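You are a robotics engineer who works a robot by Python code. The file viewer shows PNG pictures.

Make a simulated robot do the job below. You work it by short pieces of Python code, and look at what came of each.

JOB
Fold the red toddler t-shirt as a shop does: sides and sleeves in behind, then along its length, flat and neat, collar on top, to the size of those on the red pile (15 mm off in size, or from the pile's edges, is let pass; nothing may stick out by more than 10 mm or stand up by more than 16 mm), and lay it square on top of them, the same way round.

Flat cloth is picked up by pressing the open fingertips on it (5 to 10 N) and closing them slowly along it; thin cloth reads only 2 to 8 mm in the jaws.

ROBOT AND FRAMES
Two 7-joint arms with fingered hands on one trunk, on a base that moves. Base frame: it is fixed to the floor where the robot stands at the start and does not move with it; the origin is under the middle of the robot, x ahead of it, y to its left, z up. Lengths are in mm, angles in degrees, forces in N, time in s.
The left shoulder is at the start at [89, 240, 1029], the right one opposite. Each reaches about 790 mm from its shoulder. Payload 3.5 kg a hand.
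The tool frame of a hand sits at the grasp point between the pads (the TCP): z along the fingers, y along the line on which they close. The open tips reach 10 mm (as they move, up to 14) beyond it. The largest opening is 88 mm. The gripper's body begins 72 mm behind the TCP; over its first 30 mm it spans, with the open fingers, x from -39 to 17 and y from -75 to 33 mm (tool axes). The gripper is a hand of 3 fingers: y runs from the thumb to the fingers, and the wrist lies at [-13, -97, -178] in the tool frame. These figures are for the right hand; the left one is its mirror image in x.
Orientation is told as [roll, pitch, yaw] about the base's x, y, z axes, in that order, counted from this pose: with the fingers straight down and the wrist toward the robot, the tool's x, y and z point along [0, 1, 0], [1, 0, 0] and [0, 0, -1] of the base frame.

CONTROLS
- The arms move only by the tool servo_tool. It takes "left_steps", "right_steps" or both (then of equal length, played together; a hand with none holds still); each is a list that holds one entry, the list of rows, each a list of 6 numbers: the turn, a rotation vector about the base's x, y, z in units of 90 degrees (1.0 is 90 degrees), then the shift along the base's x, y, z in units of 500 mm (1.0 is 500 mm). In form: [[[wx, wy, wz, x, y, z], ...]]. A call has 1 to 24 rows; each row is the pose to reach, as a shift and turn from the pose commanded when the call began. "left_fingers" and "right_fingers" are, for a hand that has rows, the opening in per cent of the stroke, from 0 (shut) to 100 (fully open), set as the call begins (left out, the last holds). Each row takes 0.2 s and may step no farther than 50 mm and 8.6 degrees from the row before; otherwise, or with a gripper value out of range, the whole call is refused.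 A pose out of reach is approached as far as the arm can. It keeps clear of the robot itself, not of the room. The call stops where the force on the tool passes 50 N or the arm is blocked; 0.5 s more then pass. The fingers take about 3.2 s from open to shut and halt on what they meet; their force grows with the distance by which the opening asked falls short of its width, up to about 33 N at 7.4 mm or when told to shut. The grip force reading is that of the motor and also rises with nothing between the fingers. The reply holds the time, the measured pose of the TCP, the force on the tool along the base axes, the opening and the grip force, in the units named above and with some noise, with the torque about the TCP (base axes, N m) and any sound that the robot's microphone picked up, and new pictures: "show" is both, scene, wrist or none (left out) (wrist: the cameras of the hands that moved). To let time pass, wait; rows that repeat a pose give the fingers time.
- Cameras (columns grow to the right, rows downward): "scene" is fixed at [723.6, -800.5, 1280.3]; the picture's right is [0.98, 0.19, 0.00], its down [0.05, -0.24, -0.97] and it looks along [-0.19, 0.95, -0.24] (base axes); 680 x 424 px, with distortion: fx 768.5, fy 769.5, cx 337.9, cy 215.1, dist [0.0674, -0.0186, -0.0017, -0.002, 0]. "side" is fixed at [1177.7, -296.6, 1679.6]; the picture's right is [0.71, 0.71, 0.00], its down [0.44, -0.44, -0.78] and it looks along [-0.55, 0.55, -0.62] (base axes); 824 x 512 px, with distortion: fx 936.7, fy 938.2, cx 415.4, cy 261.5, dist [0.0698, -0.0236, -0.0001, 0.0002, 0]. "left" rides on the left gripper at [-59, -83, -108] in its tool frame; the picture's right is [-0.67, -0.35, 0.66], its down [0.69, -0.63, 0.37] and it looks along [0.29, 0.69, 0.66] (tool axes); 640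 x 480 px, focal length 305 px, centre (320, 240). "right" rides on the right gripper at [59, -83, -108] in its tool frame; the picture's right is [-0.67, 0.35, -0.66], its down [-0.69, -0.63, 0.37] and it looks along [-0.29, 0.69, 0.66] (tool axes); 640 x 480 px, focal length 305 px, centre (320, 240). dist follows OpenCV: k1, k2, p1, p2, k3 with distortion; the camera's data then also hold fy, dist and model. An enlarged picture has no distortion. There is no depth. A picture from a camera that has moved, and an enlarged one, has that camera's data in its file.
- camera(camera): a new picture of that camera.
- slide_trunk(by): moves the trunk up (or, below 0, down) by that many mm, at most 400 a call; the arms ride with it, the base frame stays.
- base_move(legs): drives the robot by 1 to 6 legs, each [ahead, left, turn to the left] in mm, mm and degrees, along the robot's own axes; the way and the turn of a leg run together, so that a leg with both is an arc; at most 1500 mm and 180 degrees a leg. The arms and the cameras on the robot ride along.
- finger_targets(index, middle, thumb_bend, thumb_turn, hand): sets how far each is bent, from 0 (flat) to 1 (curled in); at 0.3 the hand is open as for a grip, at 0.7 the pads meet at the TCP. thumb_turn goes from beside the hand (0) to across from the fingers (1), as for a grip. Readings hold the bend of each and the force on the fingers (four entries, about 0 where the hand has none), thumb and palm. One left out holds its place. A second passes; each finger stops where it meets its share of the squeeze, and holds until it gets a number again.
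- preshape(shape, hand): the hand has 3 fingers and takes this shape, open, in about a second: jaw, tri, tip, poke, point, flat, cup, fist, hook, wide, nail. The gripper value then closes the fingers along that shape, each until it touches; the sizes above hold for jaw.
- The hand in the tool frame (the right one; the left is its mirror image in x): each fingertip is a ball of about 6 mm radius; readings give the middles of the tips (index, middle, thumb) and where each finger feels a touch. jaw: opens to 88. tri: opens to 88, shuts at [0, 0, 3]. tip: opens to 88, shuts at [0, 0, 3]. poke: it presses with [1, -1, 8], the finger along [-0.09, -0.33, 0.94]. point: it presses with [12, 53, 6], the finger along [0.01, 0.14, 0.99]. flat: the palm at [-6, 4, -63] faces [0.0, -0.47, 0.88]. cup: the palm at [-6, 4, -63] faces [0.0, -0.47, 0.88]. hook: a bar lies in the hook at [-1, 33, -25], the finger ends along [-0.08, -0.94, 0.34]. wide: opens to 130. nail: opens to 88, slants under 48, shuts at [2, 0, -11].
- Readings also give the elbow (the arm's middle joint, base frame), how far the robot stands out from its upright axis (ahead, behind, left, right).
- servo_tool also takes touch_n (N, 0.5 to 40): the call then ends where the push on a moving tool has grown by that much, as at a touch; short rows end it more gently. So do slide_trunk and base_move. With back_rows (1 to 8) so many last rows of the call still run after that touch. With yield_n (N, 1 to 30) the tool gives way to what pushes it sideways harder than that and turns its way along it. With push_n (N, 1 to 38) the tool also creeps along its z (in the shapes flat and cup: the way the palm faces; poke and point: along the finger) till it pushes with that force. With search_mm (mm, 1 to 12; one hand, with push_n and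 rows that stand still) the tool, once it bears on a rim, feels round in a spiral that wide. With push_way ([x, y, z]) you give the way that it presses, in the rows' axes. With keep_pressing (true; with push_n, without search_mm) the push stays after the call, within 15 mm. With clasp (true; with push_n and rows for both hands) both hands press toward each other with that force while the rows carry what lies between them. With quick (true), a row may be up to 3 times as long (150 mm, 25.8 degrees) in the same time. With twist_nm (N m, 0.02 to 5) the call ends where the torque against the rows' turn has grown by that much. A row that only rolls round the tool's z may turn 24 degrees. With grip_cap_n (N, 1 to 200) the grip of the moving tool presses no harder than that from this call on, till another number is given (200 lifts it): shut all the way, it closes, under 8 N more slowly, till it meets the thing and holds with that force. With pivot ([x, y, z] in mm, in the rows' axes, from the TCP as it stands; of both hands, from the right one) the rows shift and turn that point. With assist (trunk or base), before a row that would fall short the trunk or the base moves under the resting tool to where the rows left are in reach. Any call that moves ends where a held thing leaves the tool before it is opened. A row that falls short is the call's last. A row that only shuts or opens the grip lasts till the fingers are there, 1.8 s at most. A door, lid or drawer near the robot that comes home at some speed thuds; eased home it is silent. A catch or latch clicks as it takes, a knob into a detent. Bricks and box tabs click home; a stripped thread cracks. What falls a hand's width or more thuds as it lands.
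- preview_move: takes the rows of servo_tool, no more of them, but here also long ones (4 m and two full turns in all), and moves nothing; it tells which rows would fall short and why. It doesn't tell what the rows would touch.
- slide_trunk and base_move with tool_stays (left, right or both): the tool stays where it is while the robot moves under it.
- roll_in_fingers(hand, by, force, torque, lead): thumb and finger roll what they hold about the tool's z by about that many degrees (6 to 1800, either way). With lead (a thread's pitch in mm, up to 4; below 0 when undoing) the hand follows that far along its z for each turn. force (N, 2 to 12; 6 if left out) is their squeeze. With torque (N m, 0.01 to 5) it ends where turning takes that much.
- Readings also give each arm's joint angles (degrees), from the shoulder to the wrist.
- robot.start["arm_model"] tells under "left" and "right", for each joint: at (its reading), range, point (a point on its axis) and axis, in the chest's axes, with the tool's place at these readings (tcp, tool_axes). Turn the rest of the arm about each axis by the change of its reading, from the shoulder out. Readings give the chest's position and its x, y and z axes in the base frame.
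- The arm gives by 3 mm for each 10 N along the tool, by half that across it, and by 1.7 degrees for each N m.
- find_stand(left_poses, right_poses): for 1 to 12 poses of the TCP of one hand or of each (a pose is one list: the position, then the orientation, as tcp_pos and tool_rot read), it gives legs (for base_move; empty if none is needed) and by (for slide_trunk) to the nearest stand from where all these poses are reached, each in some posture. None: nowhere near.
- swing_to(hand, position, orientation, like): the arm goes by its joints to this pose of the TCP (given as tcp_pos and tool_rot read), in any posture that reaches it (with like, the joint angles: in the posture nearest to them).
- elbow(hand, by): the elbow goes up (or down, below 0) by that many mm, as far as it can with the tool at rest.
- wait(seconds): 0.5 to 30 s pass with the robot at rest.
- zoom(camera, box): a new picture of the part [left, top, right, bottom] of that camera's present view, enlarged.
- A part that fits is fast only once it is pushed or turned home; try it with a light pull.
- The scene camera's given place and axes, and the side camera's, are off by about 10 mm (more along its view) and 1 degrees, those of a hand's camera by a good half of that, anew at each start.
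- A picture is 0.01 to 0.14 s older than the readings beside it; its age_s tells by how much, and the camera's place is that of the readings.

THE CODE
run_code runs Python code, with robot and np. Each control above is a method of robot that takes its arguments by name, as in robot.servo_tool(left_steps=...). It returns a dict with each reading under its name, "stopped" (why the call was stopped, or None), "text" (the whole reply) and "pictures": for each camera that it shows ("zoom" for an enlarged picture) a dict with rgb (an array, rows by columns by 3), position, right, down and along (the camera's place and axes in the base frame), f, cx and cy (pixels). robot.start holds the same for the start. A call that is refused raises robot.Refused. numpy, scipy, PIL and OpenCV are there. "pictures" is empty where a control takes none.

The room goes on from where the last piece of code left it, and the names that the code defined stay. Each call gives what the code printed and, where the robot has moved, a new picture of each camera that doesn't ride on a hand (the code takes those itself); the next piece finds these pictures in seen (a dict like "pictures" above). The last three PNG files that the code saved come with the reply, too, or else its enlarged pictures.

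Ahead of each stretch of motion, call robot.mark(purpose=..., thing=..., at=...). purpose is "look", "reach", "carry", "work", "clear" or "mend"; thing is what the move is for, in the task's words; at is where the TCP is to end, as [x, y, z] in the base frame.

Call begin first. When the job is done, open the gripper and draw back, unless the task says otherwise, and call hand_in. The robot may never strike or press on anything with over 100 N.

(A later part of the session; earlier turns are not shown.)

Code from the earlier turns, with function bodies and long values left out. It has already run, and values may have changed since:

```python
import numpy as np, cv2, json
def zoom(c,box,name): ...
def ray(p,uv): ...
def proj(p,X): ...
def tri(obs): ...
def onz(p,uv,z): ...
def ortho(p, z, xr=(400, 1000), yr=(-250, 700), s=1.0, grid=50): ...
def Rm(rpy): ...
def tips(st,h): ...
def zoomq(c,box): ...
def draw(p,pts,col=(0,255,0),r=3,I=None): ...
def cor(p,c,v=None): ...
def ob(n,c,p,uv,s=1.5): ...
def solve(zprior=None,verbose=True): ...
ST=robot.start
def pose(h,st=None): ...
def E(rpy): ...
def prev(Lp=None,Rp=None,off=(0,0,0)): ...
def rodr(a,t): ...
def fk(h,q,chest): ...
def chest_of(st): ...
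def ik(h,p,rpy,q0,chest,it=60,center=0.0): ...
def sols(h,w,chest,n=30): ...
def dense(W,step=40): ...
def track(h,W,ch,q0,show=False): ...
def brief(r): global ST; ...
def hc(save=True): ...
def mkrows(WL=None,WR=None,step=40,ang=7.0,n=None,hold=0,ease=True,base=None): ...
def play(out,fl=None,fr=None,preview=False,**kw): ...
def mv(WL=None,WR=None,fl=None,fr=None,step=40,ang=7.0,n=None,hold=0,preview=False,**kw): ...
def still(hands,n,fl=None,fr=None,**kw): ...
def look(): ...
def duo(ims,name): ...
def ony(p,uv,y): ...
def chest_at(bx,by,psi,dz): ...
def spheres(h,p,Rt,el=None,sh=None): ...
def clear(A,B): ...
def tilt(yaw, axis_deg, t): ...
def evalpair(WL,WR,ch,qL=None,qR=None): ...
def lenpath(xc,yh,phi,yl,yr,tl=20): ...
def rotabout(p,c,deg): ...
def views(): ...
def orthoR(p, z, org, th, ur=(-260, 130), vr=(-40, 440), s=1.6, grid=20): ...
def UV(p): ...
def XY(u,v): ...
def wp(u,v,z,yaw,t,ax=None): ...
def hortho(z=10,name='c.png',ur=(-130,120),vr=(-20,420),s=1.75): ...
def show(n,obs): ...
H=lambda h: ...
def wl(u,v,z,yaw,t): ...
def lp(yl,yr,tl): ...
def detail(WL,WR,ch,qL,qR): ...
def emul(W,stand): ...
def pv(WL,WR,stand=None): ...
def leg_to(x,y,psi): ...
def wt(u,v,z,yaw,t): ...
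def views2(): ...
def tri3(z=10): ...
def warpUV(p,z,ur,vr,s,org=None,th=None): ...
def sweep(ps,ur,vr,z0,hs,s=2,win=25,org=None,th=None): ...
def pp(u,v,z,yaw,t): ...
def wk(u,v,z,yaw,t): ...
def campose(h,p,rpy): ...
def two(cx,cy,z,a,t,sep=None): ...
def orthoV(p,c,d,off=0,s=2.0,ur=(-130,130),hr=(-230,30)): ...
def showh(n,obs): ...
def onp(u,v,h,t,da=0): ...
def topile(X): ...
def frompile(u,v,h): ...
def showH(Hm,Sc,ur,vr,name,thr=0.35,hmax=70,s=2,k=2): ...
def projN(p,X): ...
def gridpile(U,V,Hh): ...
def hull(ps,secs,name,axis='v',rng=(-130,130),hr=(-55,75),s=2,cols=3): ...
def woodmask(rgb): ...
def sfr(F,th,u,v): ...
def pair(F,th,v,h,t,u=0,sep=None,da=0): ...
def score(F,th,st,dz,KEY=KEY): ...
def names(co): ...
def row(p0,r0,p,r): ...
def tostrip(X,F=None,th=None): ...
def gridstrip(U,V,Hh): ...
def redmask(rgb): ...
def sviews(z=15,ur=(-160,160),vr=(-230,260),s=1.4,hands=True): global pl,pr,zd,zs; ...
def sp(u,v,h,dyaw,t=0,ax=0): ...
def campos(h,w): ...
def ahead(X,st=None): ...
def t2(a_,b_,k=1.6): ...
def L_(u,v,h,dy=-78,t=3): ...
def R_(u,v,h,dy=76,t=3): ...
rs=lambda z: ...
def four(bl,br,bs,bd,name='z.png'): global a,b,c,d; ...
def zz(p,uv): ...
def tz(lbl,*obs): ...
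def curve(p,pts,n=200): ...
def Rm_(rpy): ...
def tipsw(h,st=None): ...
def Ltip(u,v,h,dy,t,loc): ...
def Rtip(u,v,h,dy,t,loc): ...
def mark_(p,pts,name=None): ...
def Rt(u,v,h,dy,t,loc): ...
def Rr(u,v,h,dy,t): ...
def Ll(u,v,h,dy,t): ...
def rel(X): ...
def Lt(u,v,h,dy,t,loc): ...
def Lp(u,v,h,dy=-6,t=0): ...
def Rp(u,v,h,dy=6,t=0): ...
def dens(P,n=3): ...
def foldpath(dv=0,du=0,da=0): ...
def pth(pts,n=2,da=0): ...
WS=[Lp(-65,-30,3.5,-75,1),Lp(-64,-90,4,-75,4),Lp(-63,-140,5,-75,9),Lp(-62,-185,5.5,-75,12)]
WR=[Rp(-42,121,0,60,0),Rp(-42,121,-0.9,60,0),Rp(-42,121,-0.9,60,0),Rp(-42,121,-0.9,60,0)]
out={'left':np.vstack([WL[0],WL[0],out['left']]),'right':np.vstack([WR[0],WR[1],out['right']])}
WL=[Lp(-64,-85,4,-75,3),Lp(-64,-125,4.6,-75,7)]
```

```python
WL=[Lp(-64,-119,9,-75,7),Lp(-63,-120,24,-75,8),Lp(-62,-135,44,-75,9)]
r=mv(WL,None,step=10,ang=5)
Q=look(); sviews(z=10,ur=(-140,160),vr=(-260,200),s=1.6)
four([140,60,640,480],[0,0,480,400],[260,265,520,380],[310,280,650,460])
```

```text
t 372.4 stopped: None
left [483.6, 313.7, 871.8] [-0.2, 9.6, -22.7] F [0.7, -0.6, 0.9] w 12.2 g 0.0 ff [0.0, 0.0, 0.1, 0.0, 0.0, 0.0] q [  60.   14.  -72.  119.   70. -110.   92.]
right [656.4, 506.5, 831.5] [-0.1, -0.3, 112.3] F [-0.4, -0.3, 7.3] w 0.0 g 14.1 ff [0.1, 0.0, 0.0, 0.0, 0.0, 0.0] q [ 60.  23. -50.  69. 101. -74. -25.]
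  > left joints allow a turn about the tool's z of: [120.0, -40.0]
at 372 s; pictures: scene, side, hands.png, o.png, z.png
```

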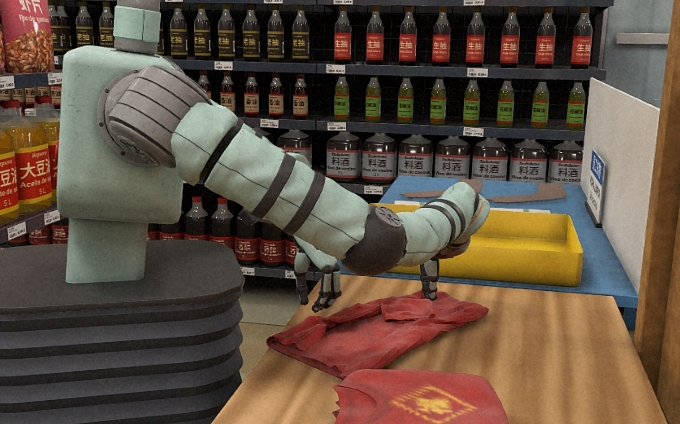

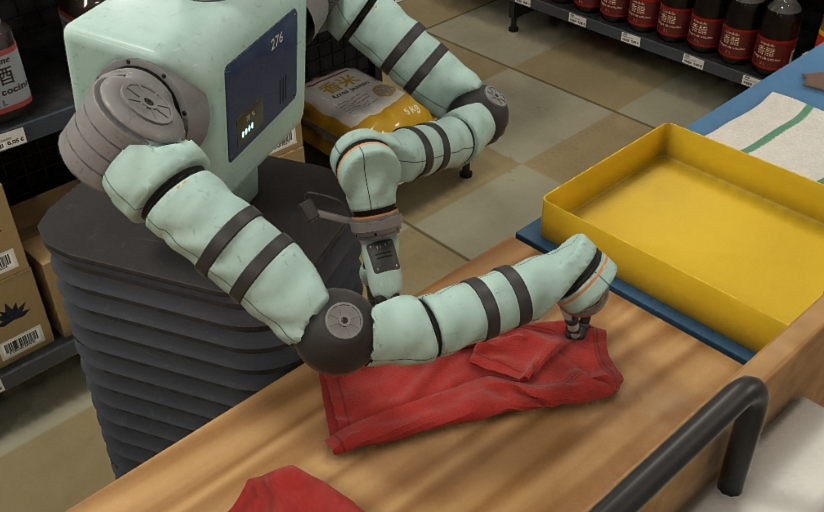

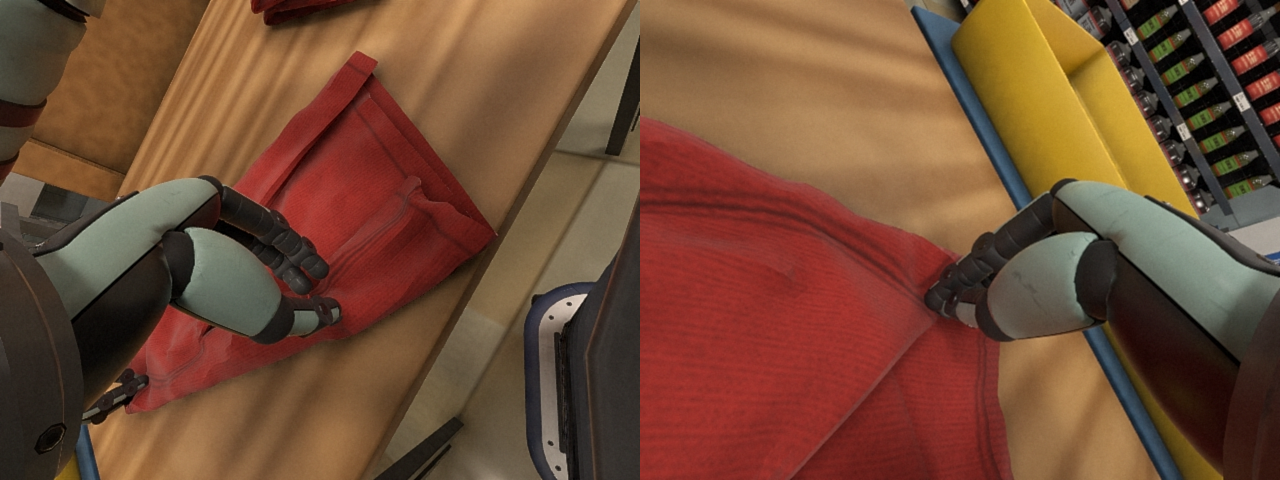

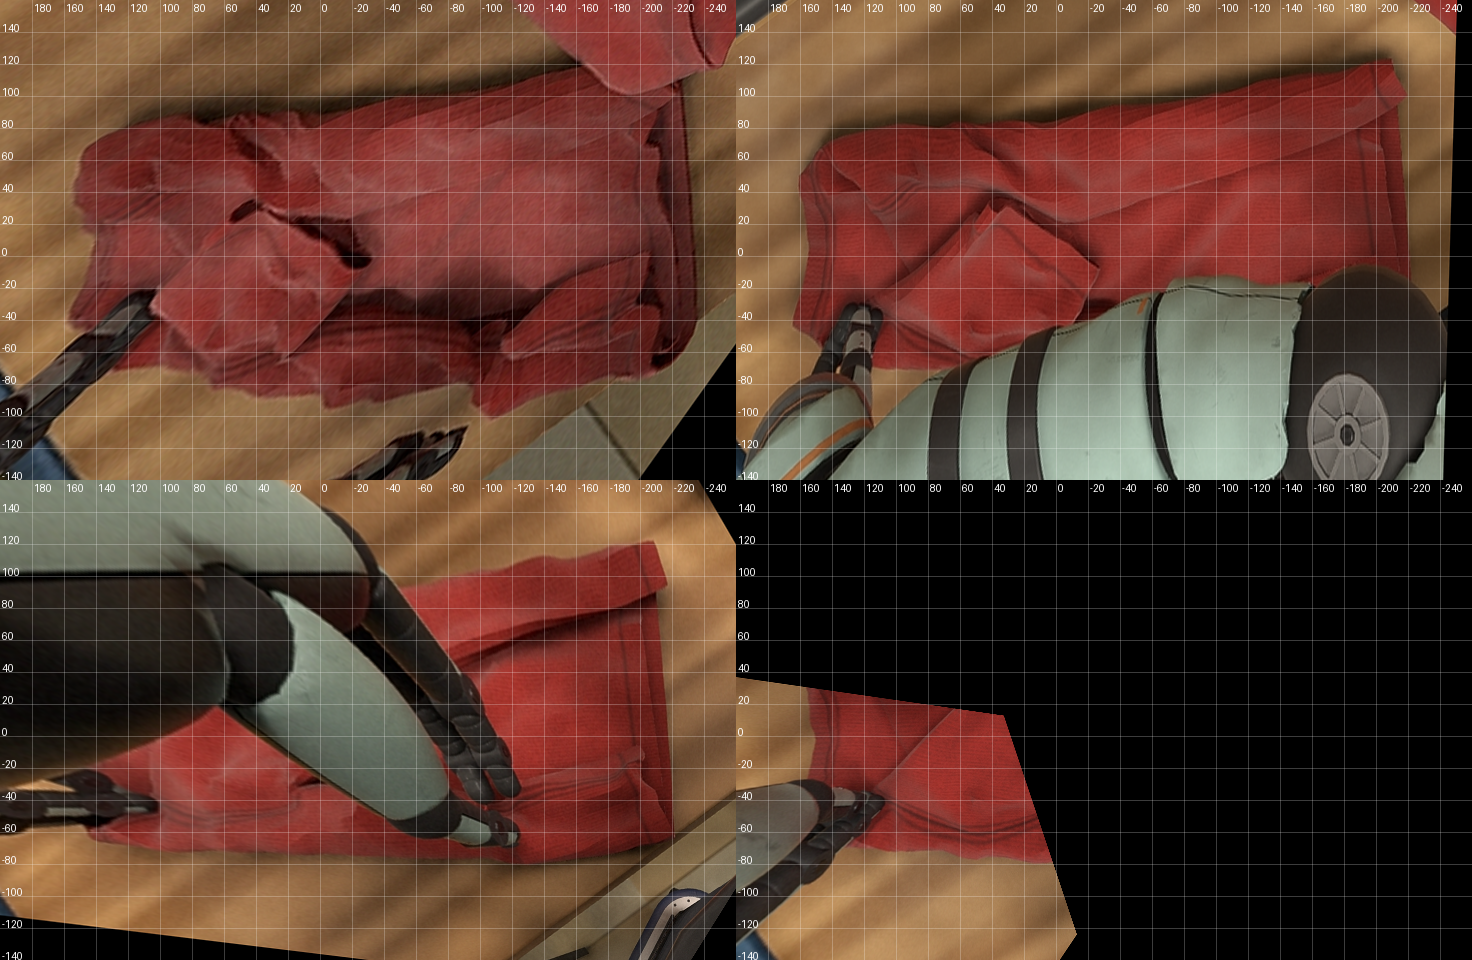

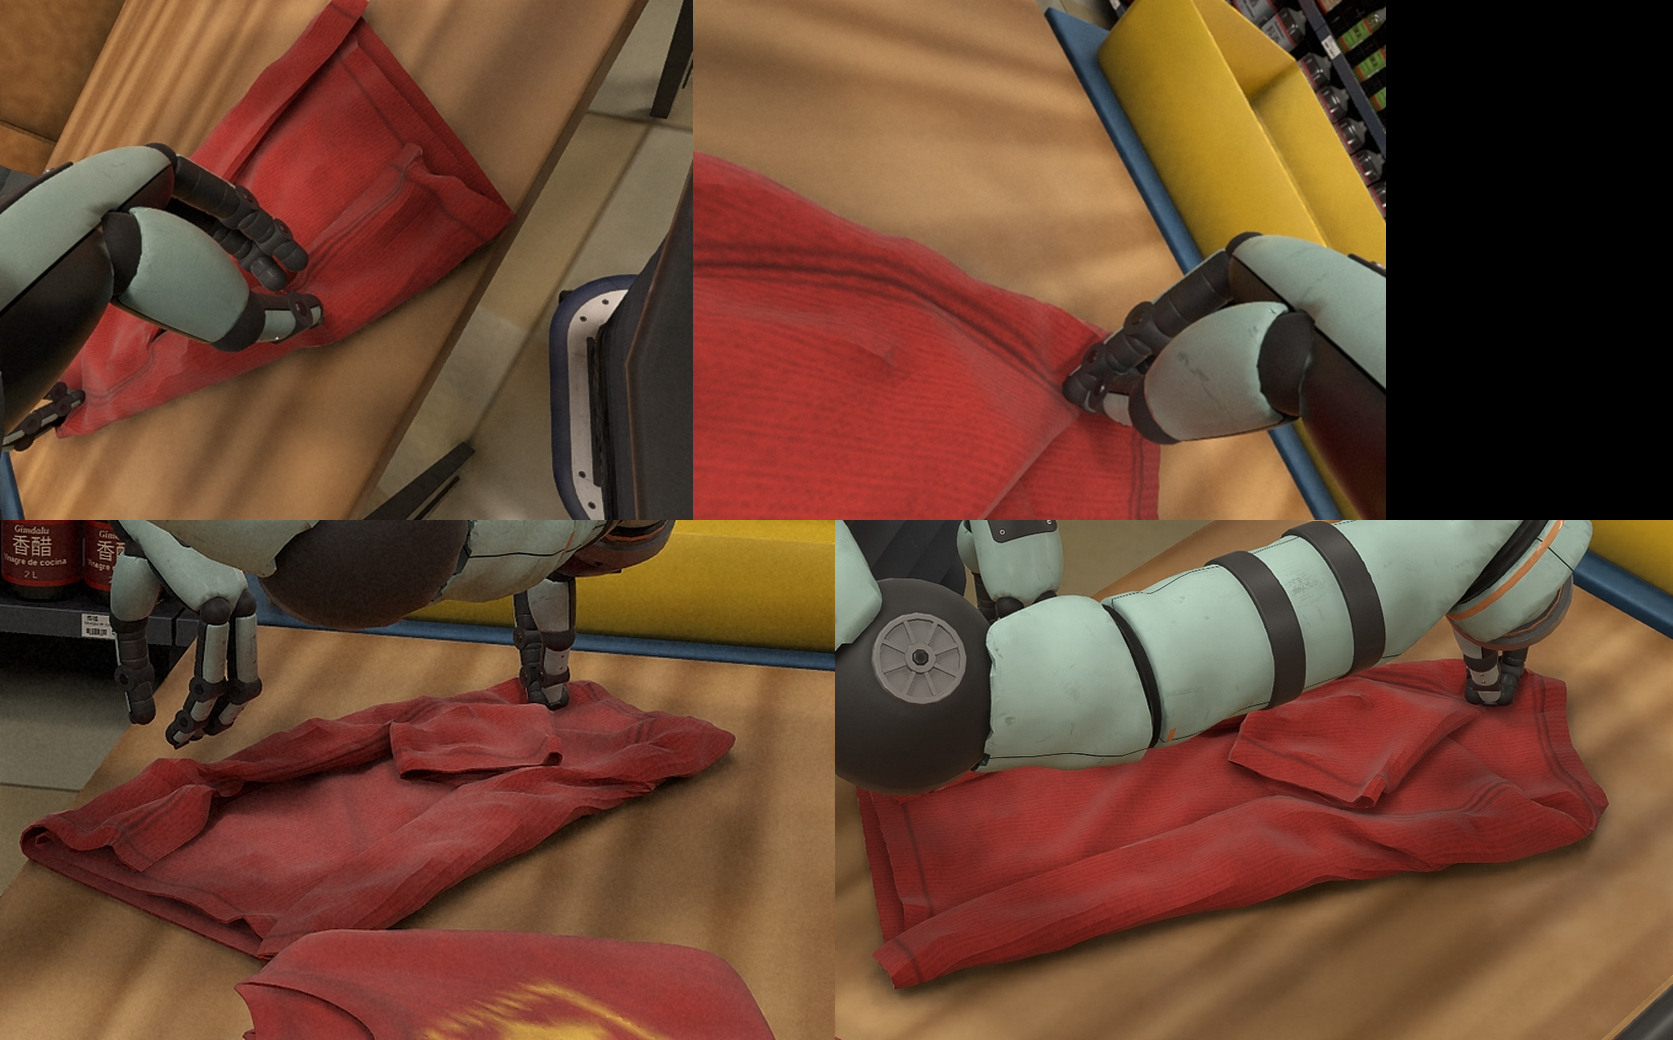

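```python
WL=[Lp(-62,-142,42,-76,9),Lp(-61,-150,36,-77,9),Lp(-60,-156,28,-78,9),Lp(-60,-160,18,-78,9),Lp(-60,-160,8,-78,9),Lp(-60,-160,2.6,-78,9)]
WR=[Rp(-42,121,28,60,0),Rp(-5,80,60,64,2),Rp(45,-10,68,70,5),Rp(70,-90,60,76,8),Rp(78,-145,46,80,10),Rp(78,-160,32,82,12)]
pv(WL,WR); detail(WL,WR,chest_of(ST),ST['left_joint angles'],ST['right_joint angles'])
robot.mark(purpose='reach',thing='right side of the red t-shirt',at=[float(x) for x in np.round(WR[-1][:3])])
r=mv(WL,WR,fr=28,step=30,ang=6)
print(tipsw('left'),tipsw('right'))
Q=look(); sviews(z=10,ur=(-140,160),vr=(-260,200),s=1.6)
four([160,20,440,260],[160,140,440,420],[290,300,440,380],[310,350,480,470])
```

```text
['every row is in reach']
[480. 310. 873.] [  60.   14.  -72.  119.   69. -110.   91.] 0 25 [ 317.  239. -138.] | [ 62.  24. -50.  71. 103. -77. -22.] 0 47 | 109
[476. 303. 867.] [  59.   13.  -73.  119.   68. -110.   91.] 0 25 [ 314.  234. -143.] | [ 61.  34. -49.  82. 110. -84. -19.] 0 54 | 122
[473. 298. 859.] [  58.   13.  -74.  118.   66. -108.   89.] 0 26 [ 311.  232. -149.] | [ 54.  49. -46. 100. 116. -89. -20.] 0 44 | 116
[471. 295. 849.] [  57.   12.  -75.  117.   64. -107.   89.] 0 27 [ 307.  231. -155.] | [ 45.  61. -44. 114. 119. -90. -25.] 0 30 | 60
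[471. 295. 839.] [  56.   12.  -76.  116.   62. -105.   87.] 0 28 [ 304.  233. -160.] | [ 37.  67. -41. 122. 117. -89. -29.] 0 22 | 35
[471. 295. 833.] [  55.   12.  -77.  116.   61. -104.   87.] 0 28 [ 302.  234. -162.] | [ 34.  68. -41. 124. 114. -89. -30.] 0 20 | 28
t 375.8 stopped: None
left [471.8, 293.3, 835.0] [-0.4, 9.0, -25.3] F [-0.1, -1.6, 5.9] w 12.2 g 0.0 ff [0.0, 0.0, 0.0, 0.0, 0.0, 0.0] q [  56.   12.  -77.  116.   61. -105.   88.]
right [579.6, 210.2, 860.2] [0.3, 12.1, 134.7] F [0.9, 0.3, 2.1] w 24.3 g 0.1 ff [0.1, 0.1, 0.0, 0.0, 0.1, 0.0] q [ 35.  69. -42. 125. 114. -88. -30.]
  > left joints allow a turn about the tool's z of: [140.0, -40.0]
  > right joints allow a turn about the tool's z of: [70.0, -150.0]
[[ -47.  -162.2    8.1]
 [ -50.7 -149.2    8.5]
 [ -70.6 -163.1   13.8]] [[  60.1 -162.6   31.8]
 [  62.2 -149.7   31.5]
 [  96.4 -163.4   41.2]]
at 376 s; pictures: scene, side, hands.png, o.png, z.png
```

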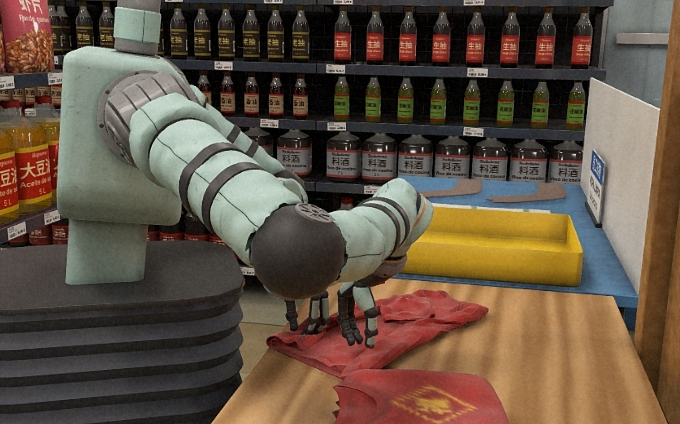

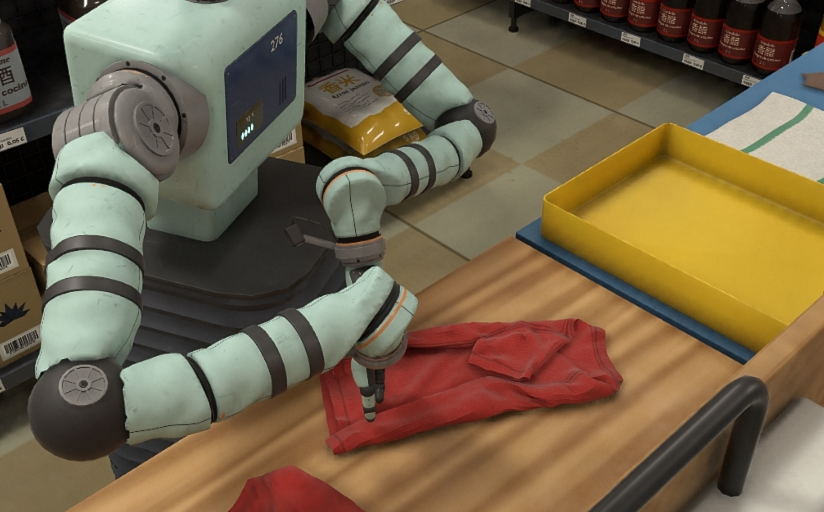

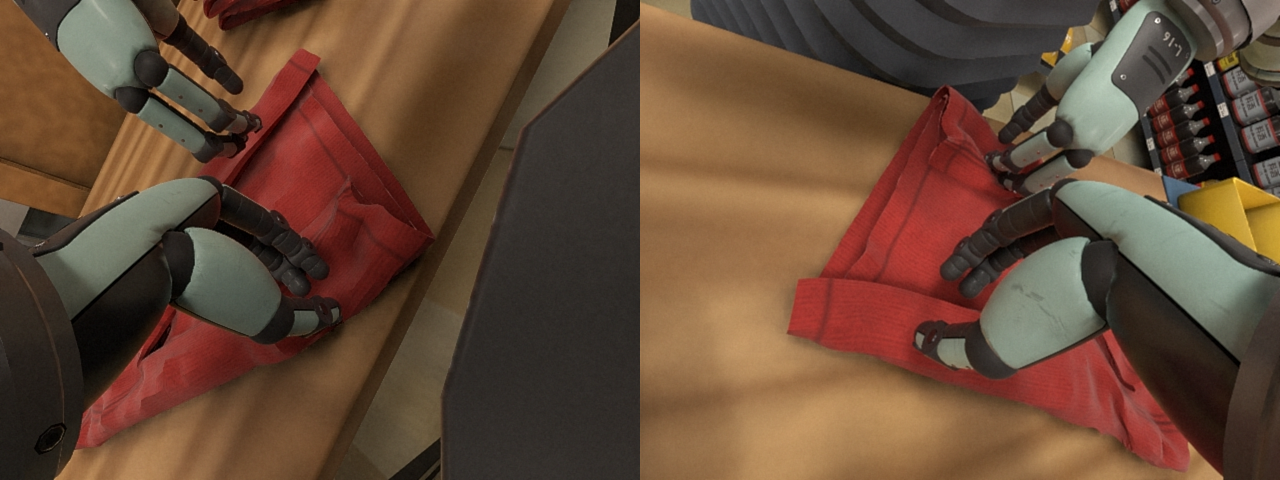

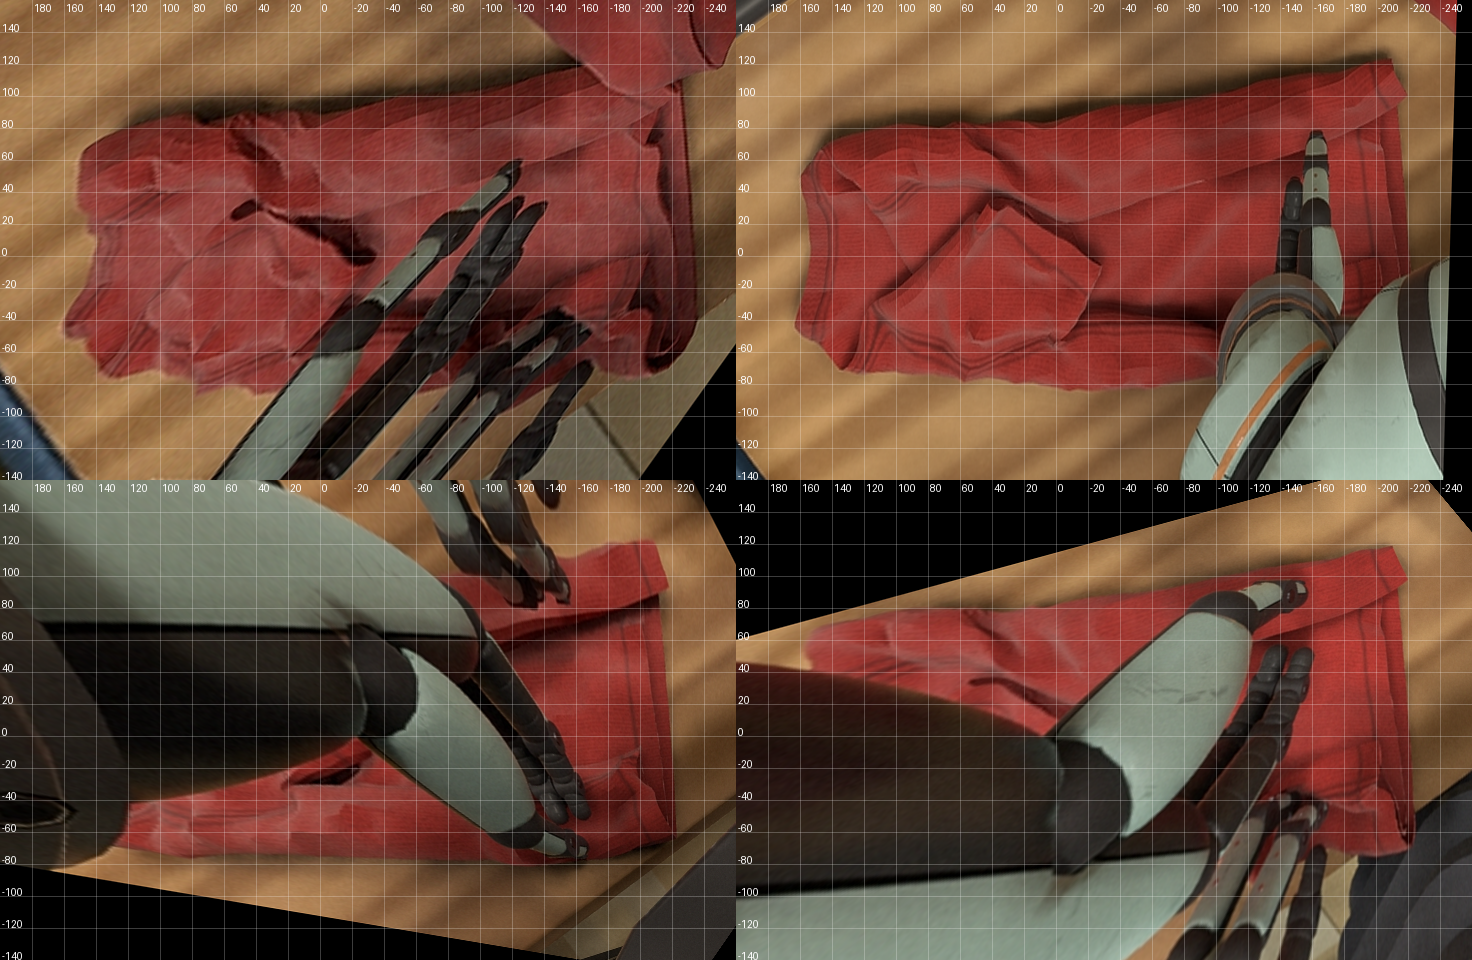

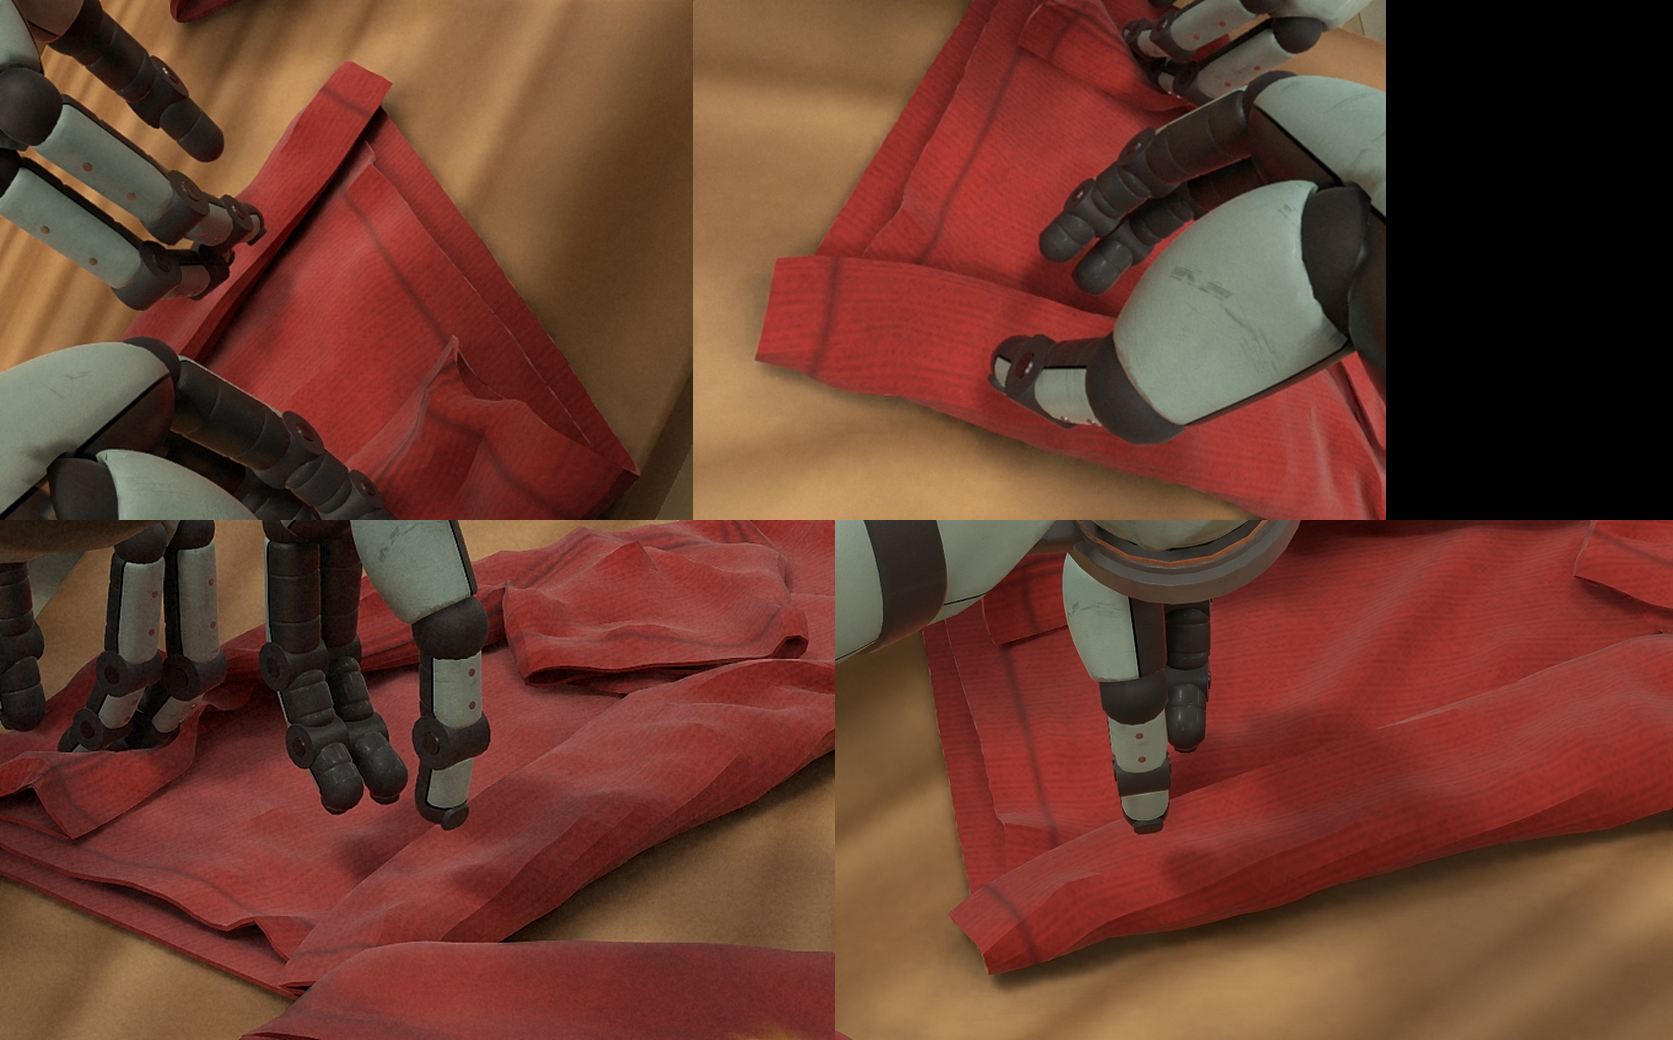

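```python
lR2=[-2.3,18,3.4]
WR=[Rt(60,-166,18,88,8,lR2),Rt(60,-168,8,90,4,lR2),Rt(61,-168,3.2,90,2,lR2)]
WLh=[list(np.r_[pose('left')[0],pose('left')[1]])]*3
detail(WLh,WR,chest_of(ST),ST['left_joint angles'],ST['right_joint angles'])
r=mv(None,WR,step=8,ang=4)
th=tipsw('right')[2]; print(tipsw('right'))
WR=[Rt(th[0],th[1],3.8,90,1.5,[0,-y,3.2]) for y in (17,14,11,8.5,7)]
r=mv(None,WR,fr=0,step=10,ang=7.5,n=6,hold=3,grip_cap_n=12)
print(tipsw('right'))
Q=look()
four([200,60,360,220],[220,200,400,380],[310,320,400,375],[330,380,430,460])
```

```text
[472. 293. 835.] [  56.   13.  -77.  116.   61. -104.   87.] 0 28 [ 305.  234. -157.] | [ 32.  68. -41. 122. 118. -89. -40.] 0 22 | 27
[472. 293. 835.] [  56.   13.  -77.  116.   61. -104.   87.] 0 28 [ 305.  234. -158.] | [ 30.  67. -40. 118. 122. -89. -47.] 0 26 | 29
[472. 293. 835.] [  56.   13.  -77.  116.   61. -104.   87.] 0 28 [ 305.  234. -158.] | [ 29.  66. -40. 116. 123. -89. -50.] 0 28 | 32
t 377.2 stopped: None
left [471.7, 293.8, 835.0] [-0.4, 9.0, -25.3] F [-0.5, -0.6, 6.7] w 12.5 g 0.1 ff [0.1, 0.0, 0.1, 0.0, 0.1, 0.0] q [  56.   12.  -77.  116.   61. -105.   88.]
right [574.2, 203.0, 835.2] [0.0, 2.0, 142.5] F [0.4, -0.3, 2.7] w 24.3 g 0.1 ff [0.0, 0.1, 0.0, 0.0, 0.1, 0.0] q [ 29.  67. -40. 117. 123. -88. -50.]
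  > right joints allow a turn about the tool's z of: [180.0, -190.0]
[[  59.6 -174.    10. ]
 [  59.9 -160.9    9.7]
 [  96.8 -169.9   12.9]]
t 379.5 stopped: None
left [471.7, 293.8, 835.1] [-0.4, 8.9, -25.3] F [-0.4, -0.4, 5.9] w 12.8 g 0.0 ff [0.0, 0.0, 0.0, 0.1, 0.0, 0.1] q [  57.   12.  -77.  116.   61. -105.   88.]
right [583.5, 195.5, 834.3] [-0.3, 1.6, 143.0] F [-0.3, 0.5, 5.2] w 0.0 g 12.5 ff [0.0, 0.1, 0.0, 0.0, 0.1, 0.1] q [ 29.  68. -39. 115. 125. -88. -53.]
  > right joints allow a turn about the tool's z of: [190.0, -190.0]
[[  88.4 -174.5    9.6]
 [  90.1 -159.4    8.9]
 [  94.4 -169.2    8.5]]
at 379 s; pictures: scene, side, tips.png, hands.png, z.png
```

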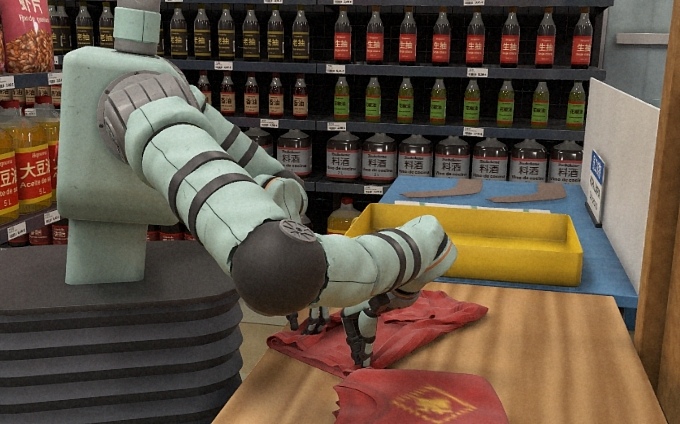

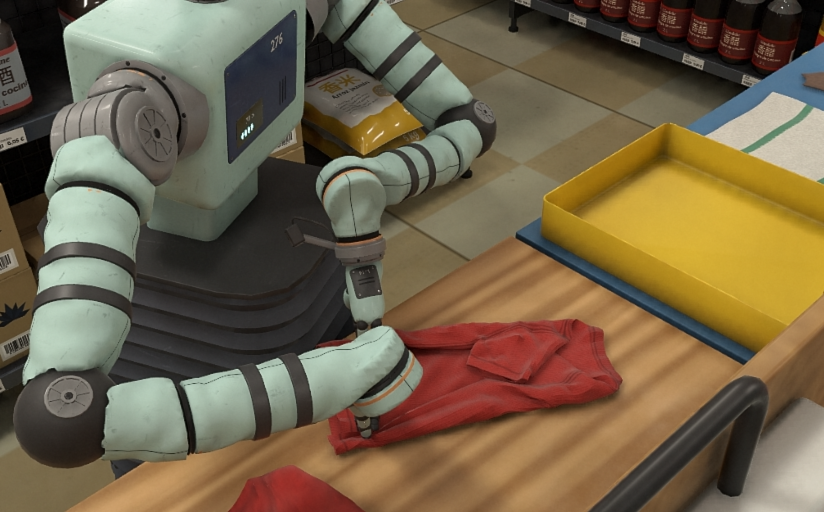

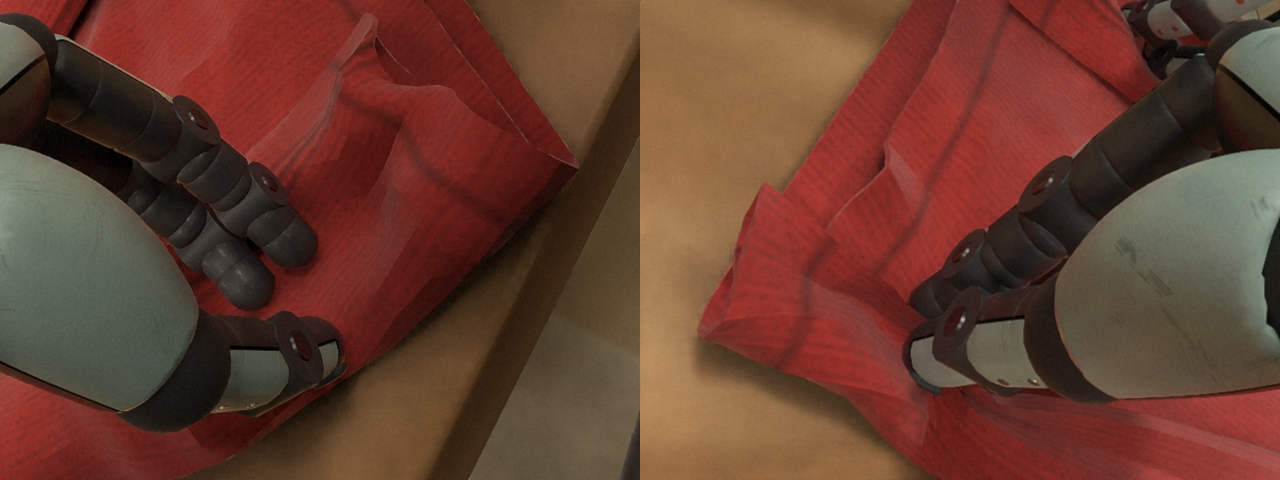

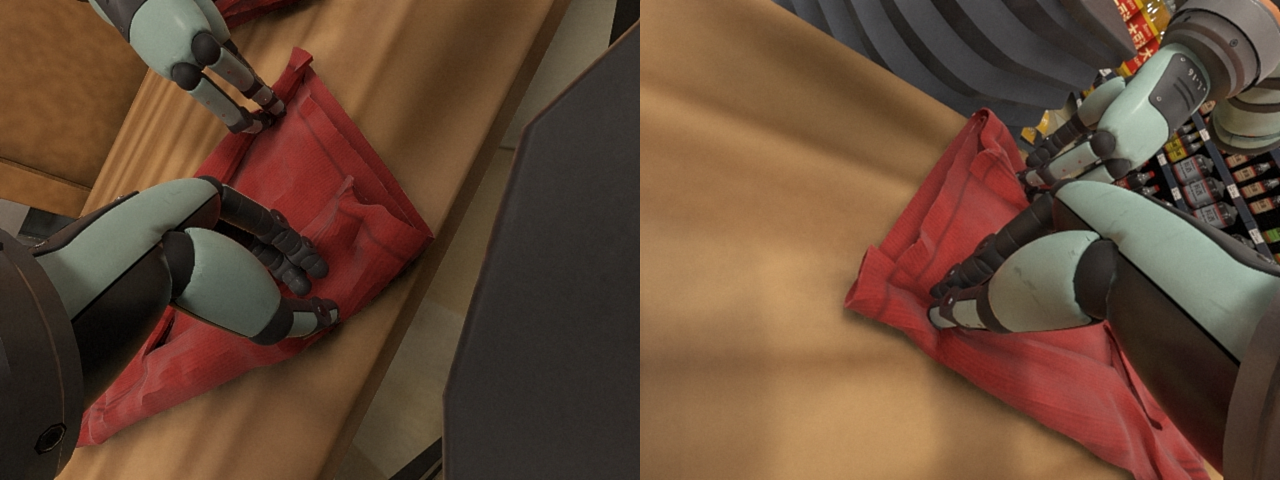

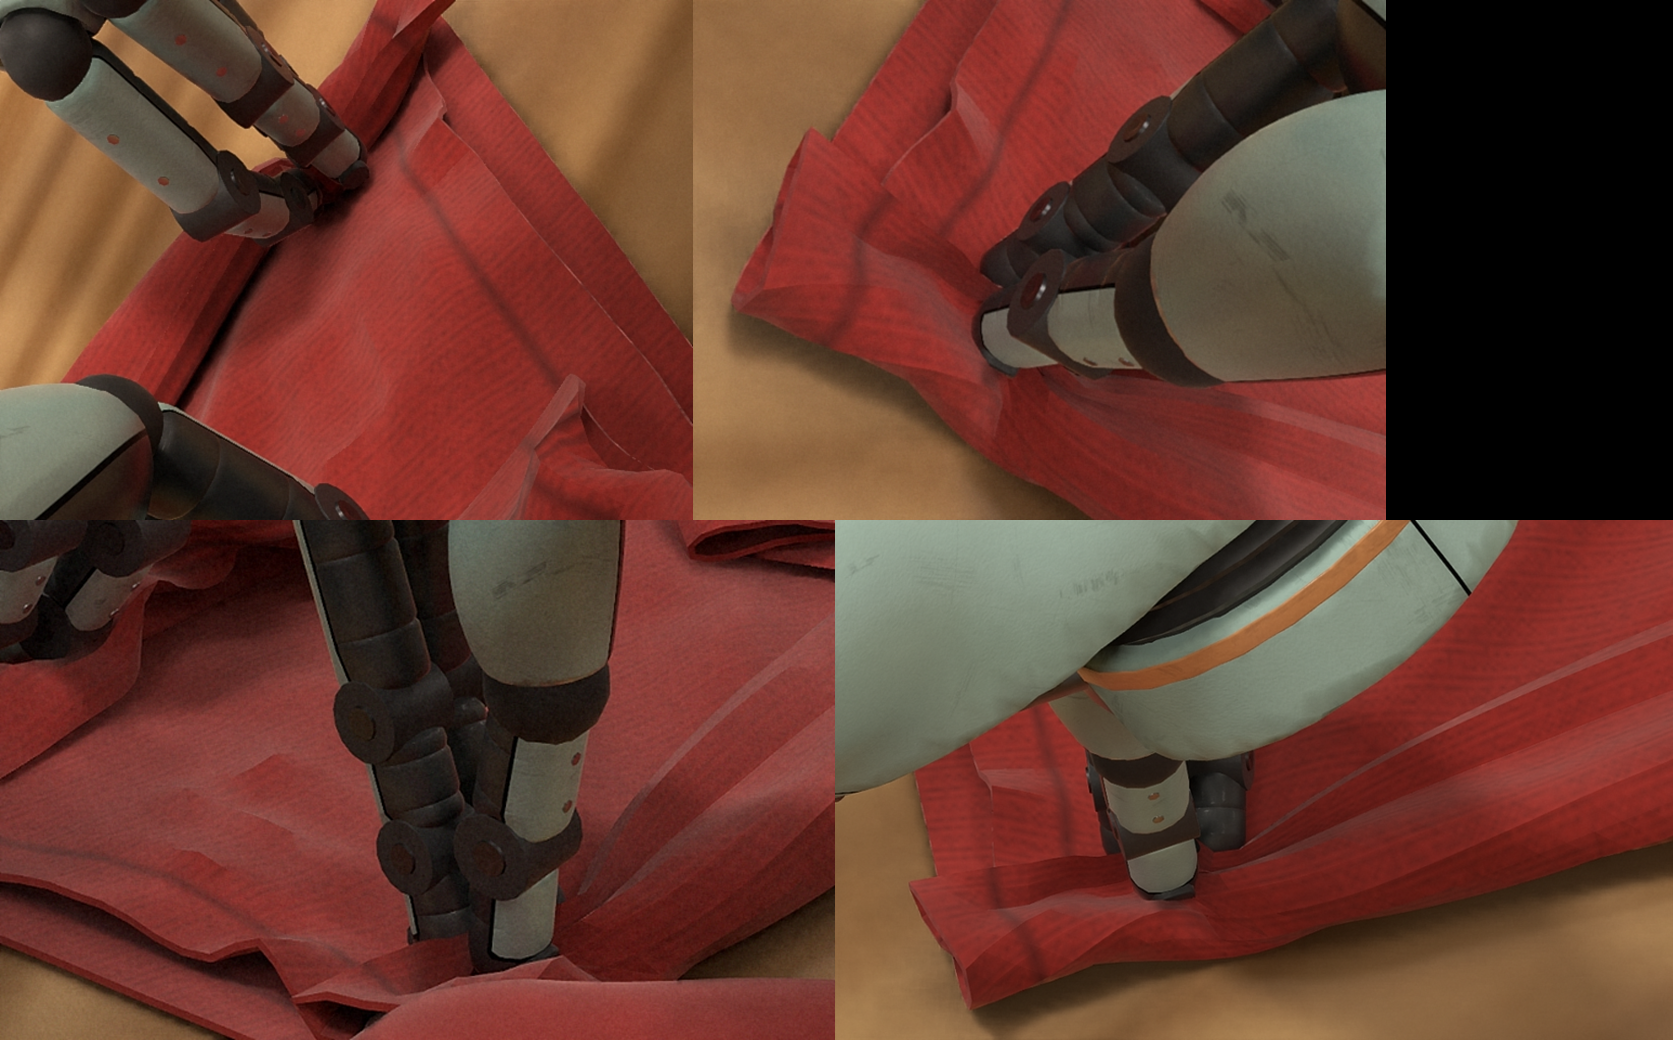

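```python
robot.mark(purpose='work',thing='right side of the red t-shirt',at=[float(x) for x in np.round(Rp(36,-174,8,90,15)[:3])])
r=mv(None,[Rp(89,-169,10,90,2),Rp(86,-169,18,90,4)],step=6,ang=4)
print(tipsw('right'))
Q=look()
four([200,40,360,200],[220,200,400,380],[310,315,400,372],[330,375,430,460])
```

```text
t 380.8 stopped: None
left [471.6, 293.6, 835.2] [-0.4, 8.9, -25.3] F [-0.8, -0.5, 6.7] w 9.3 g 0.0 ff [0.0, 0.1, 0.0, 0.0, 0.1, 0.1] q [  57.   12.  -77.  116.   62. -105.   88.]
right [580.9, 199.2, 848.7] [0.0, 3.7, 142.5] F [2.1, 0.0, 1.7] w 0.0 g 12.1 ff [0.1, 0.0, 0.0, 0.0, 0.0, 0.1] q [ 31.  69. -40. 118. 124. -88. -48.]
  > right joints allow a turn about the tool's z of: [100.0, -200.0]
[[  83.4 -172.5   24.3]
 [  86.  -158.    23.2]
 [  90.2 -167.9   23.1]]
at 381 s; pictures: scene, side, tips.png, hands.png, z.png
```

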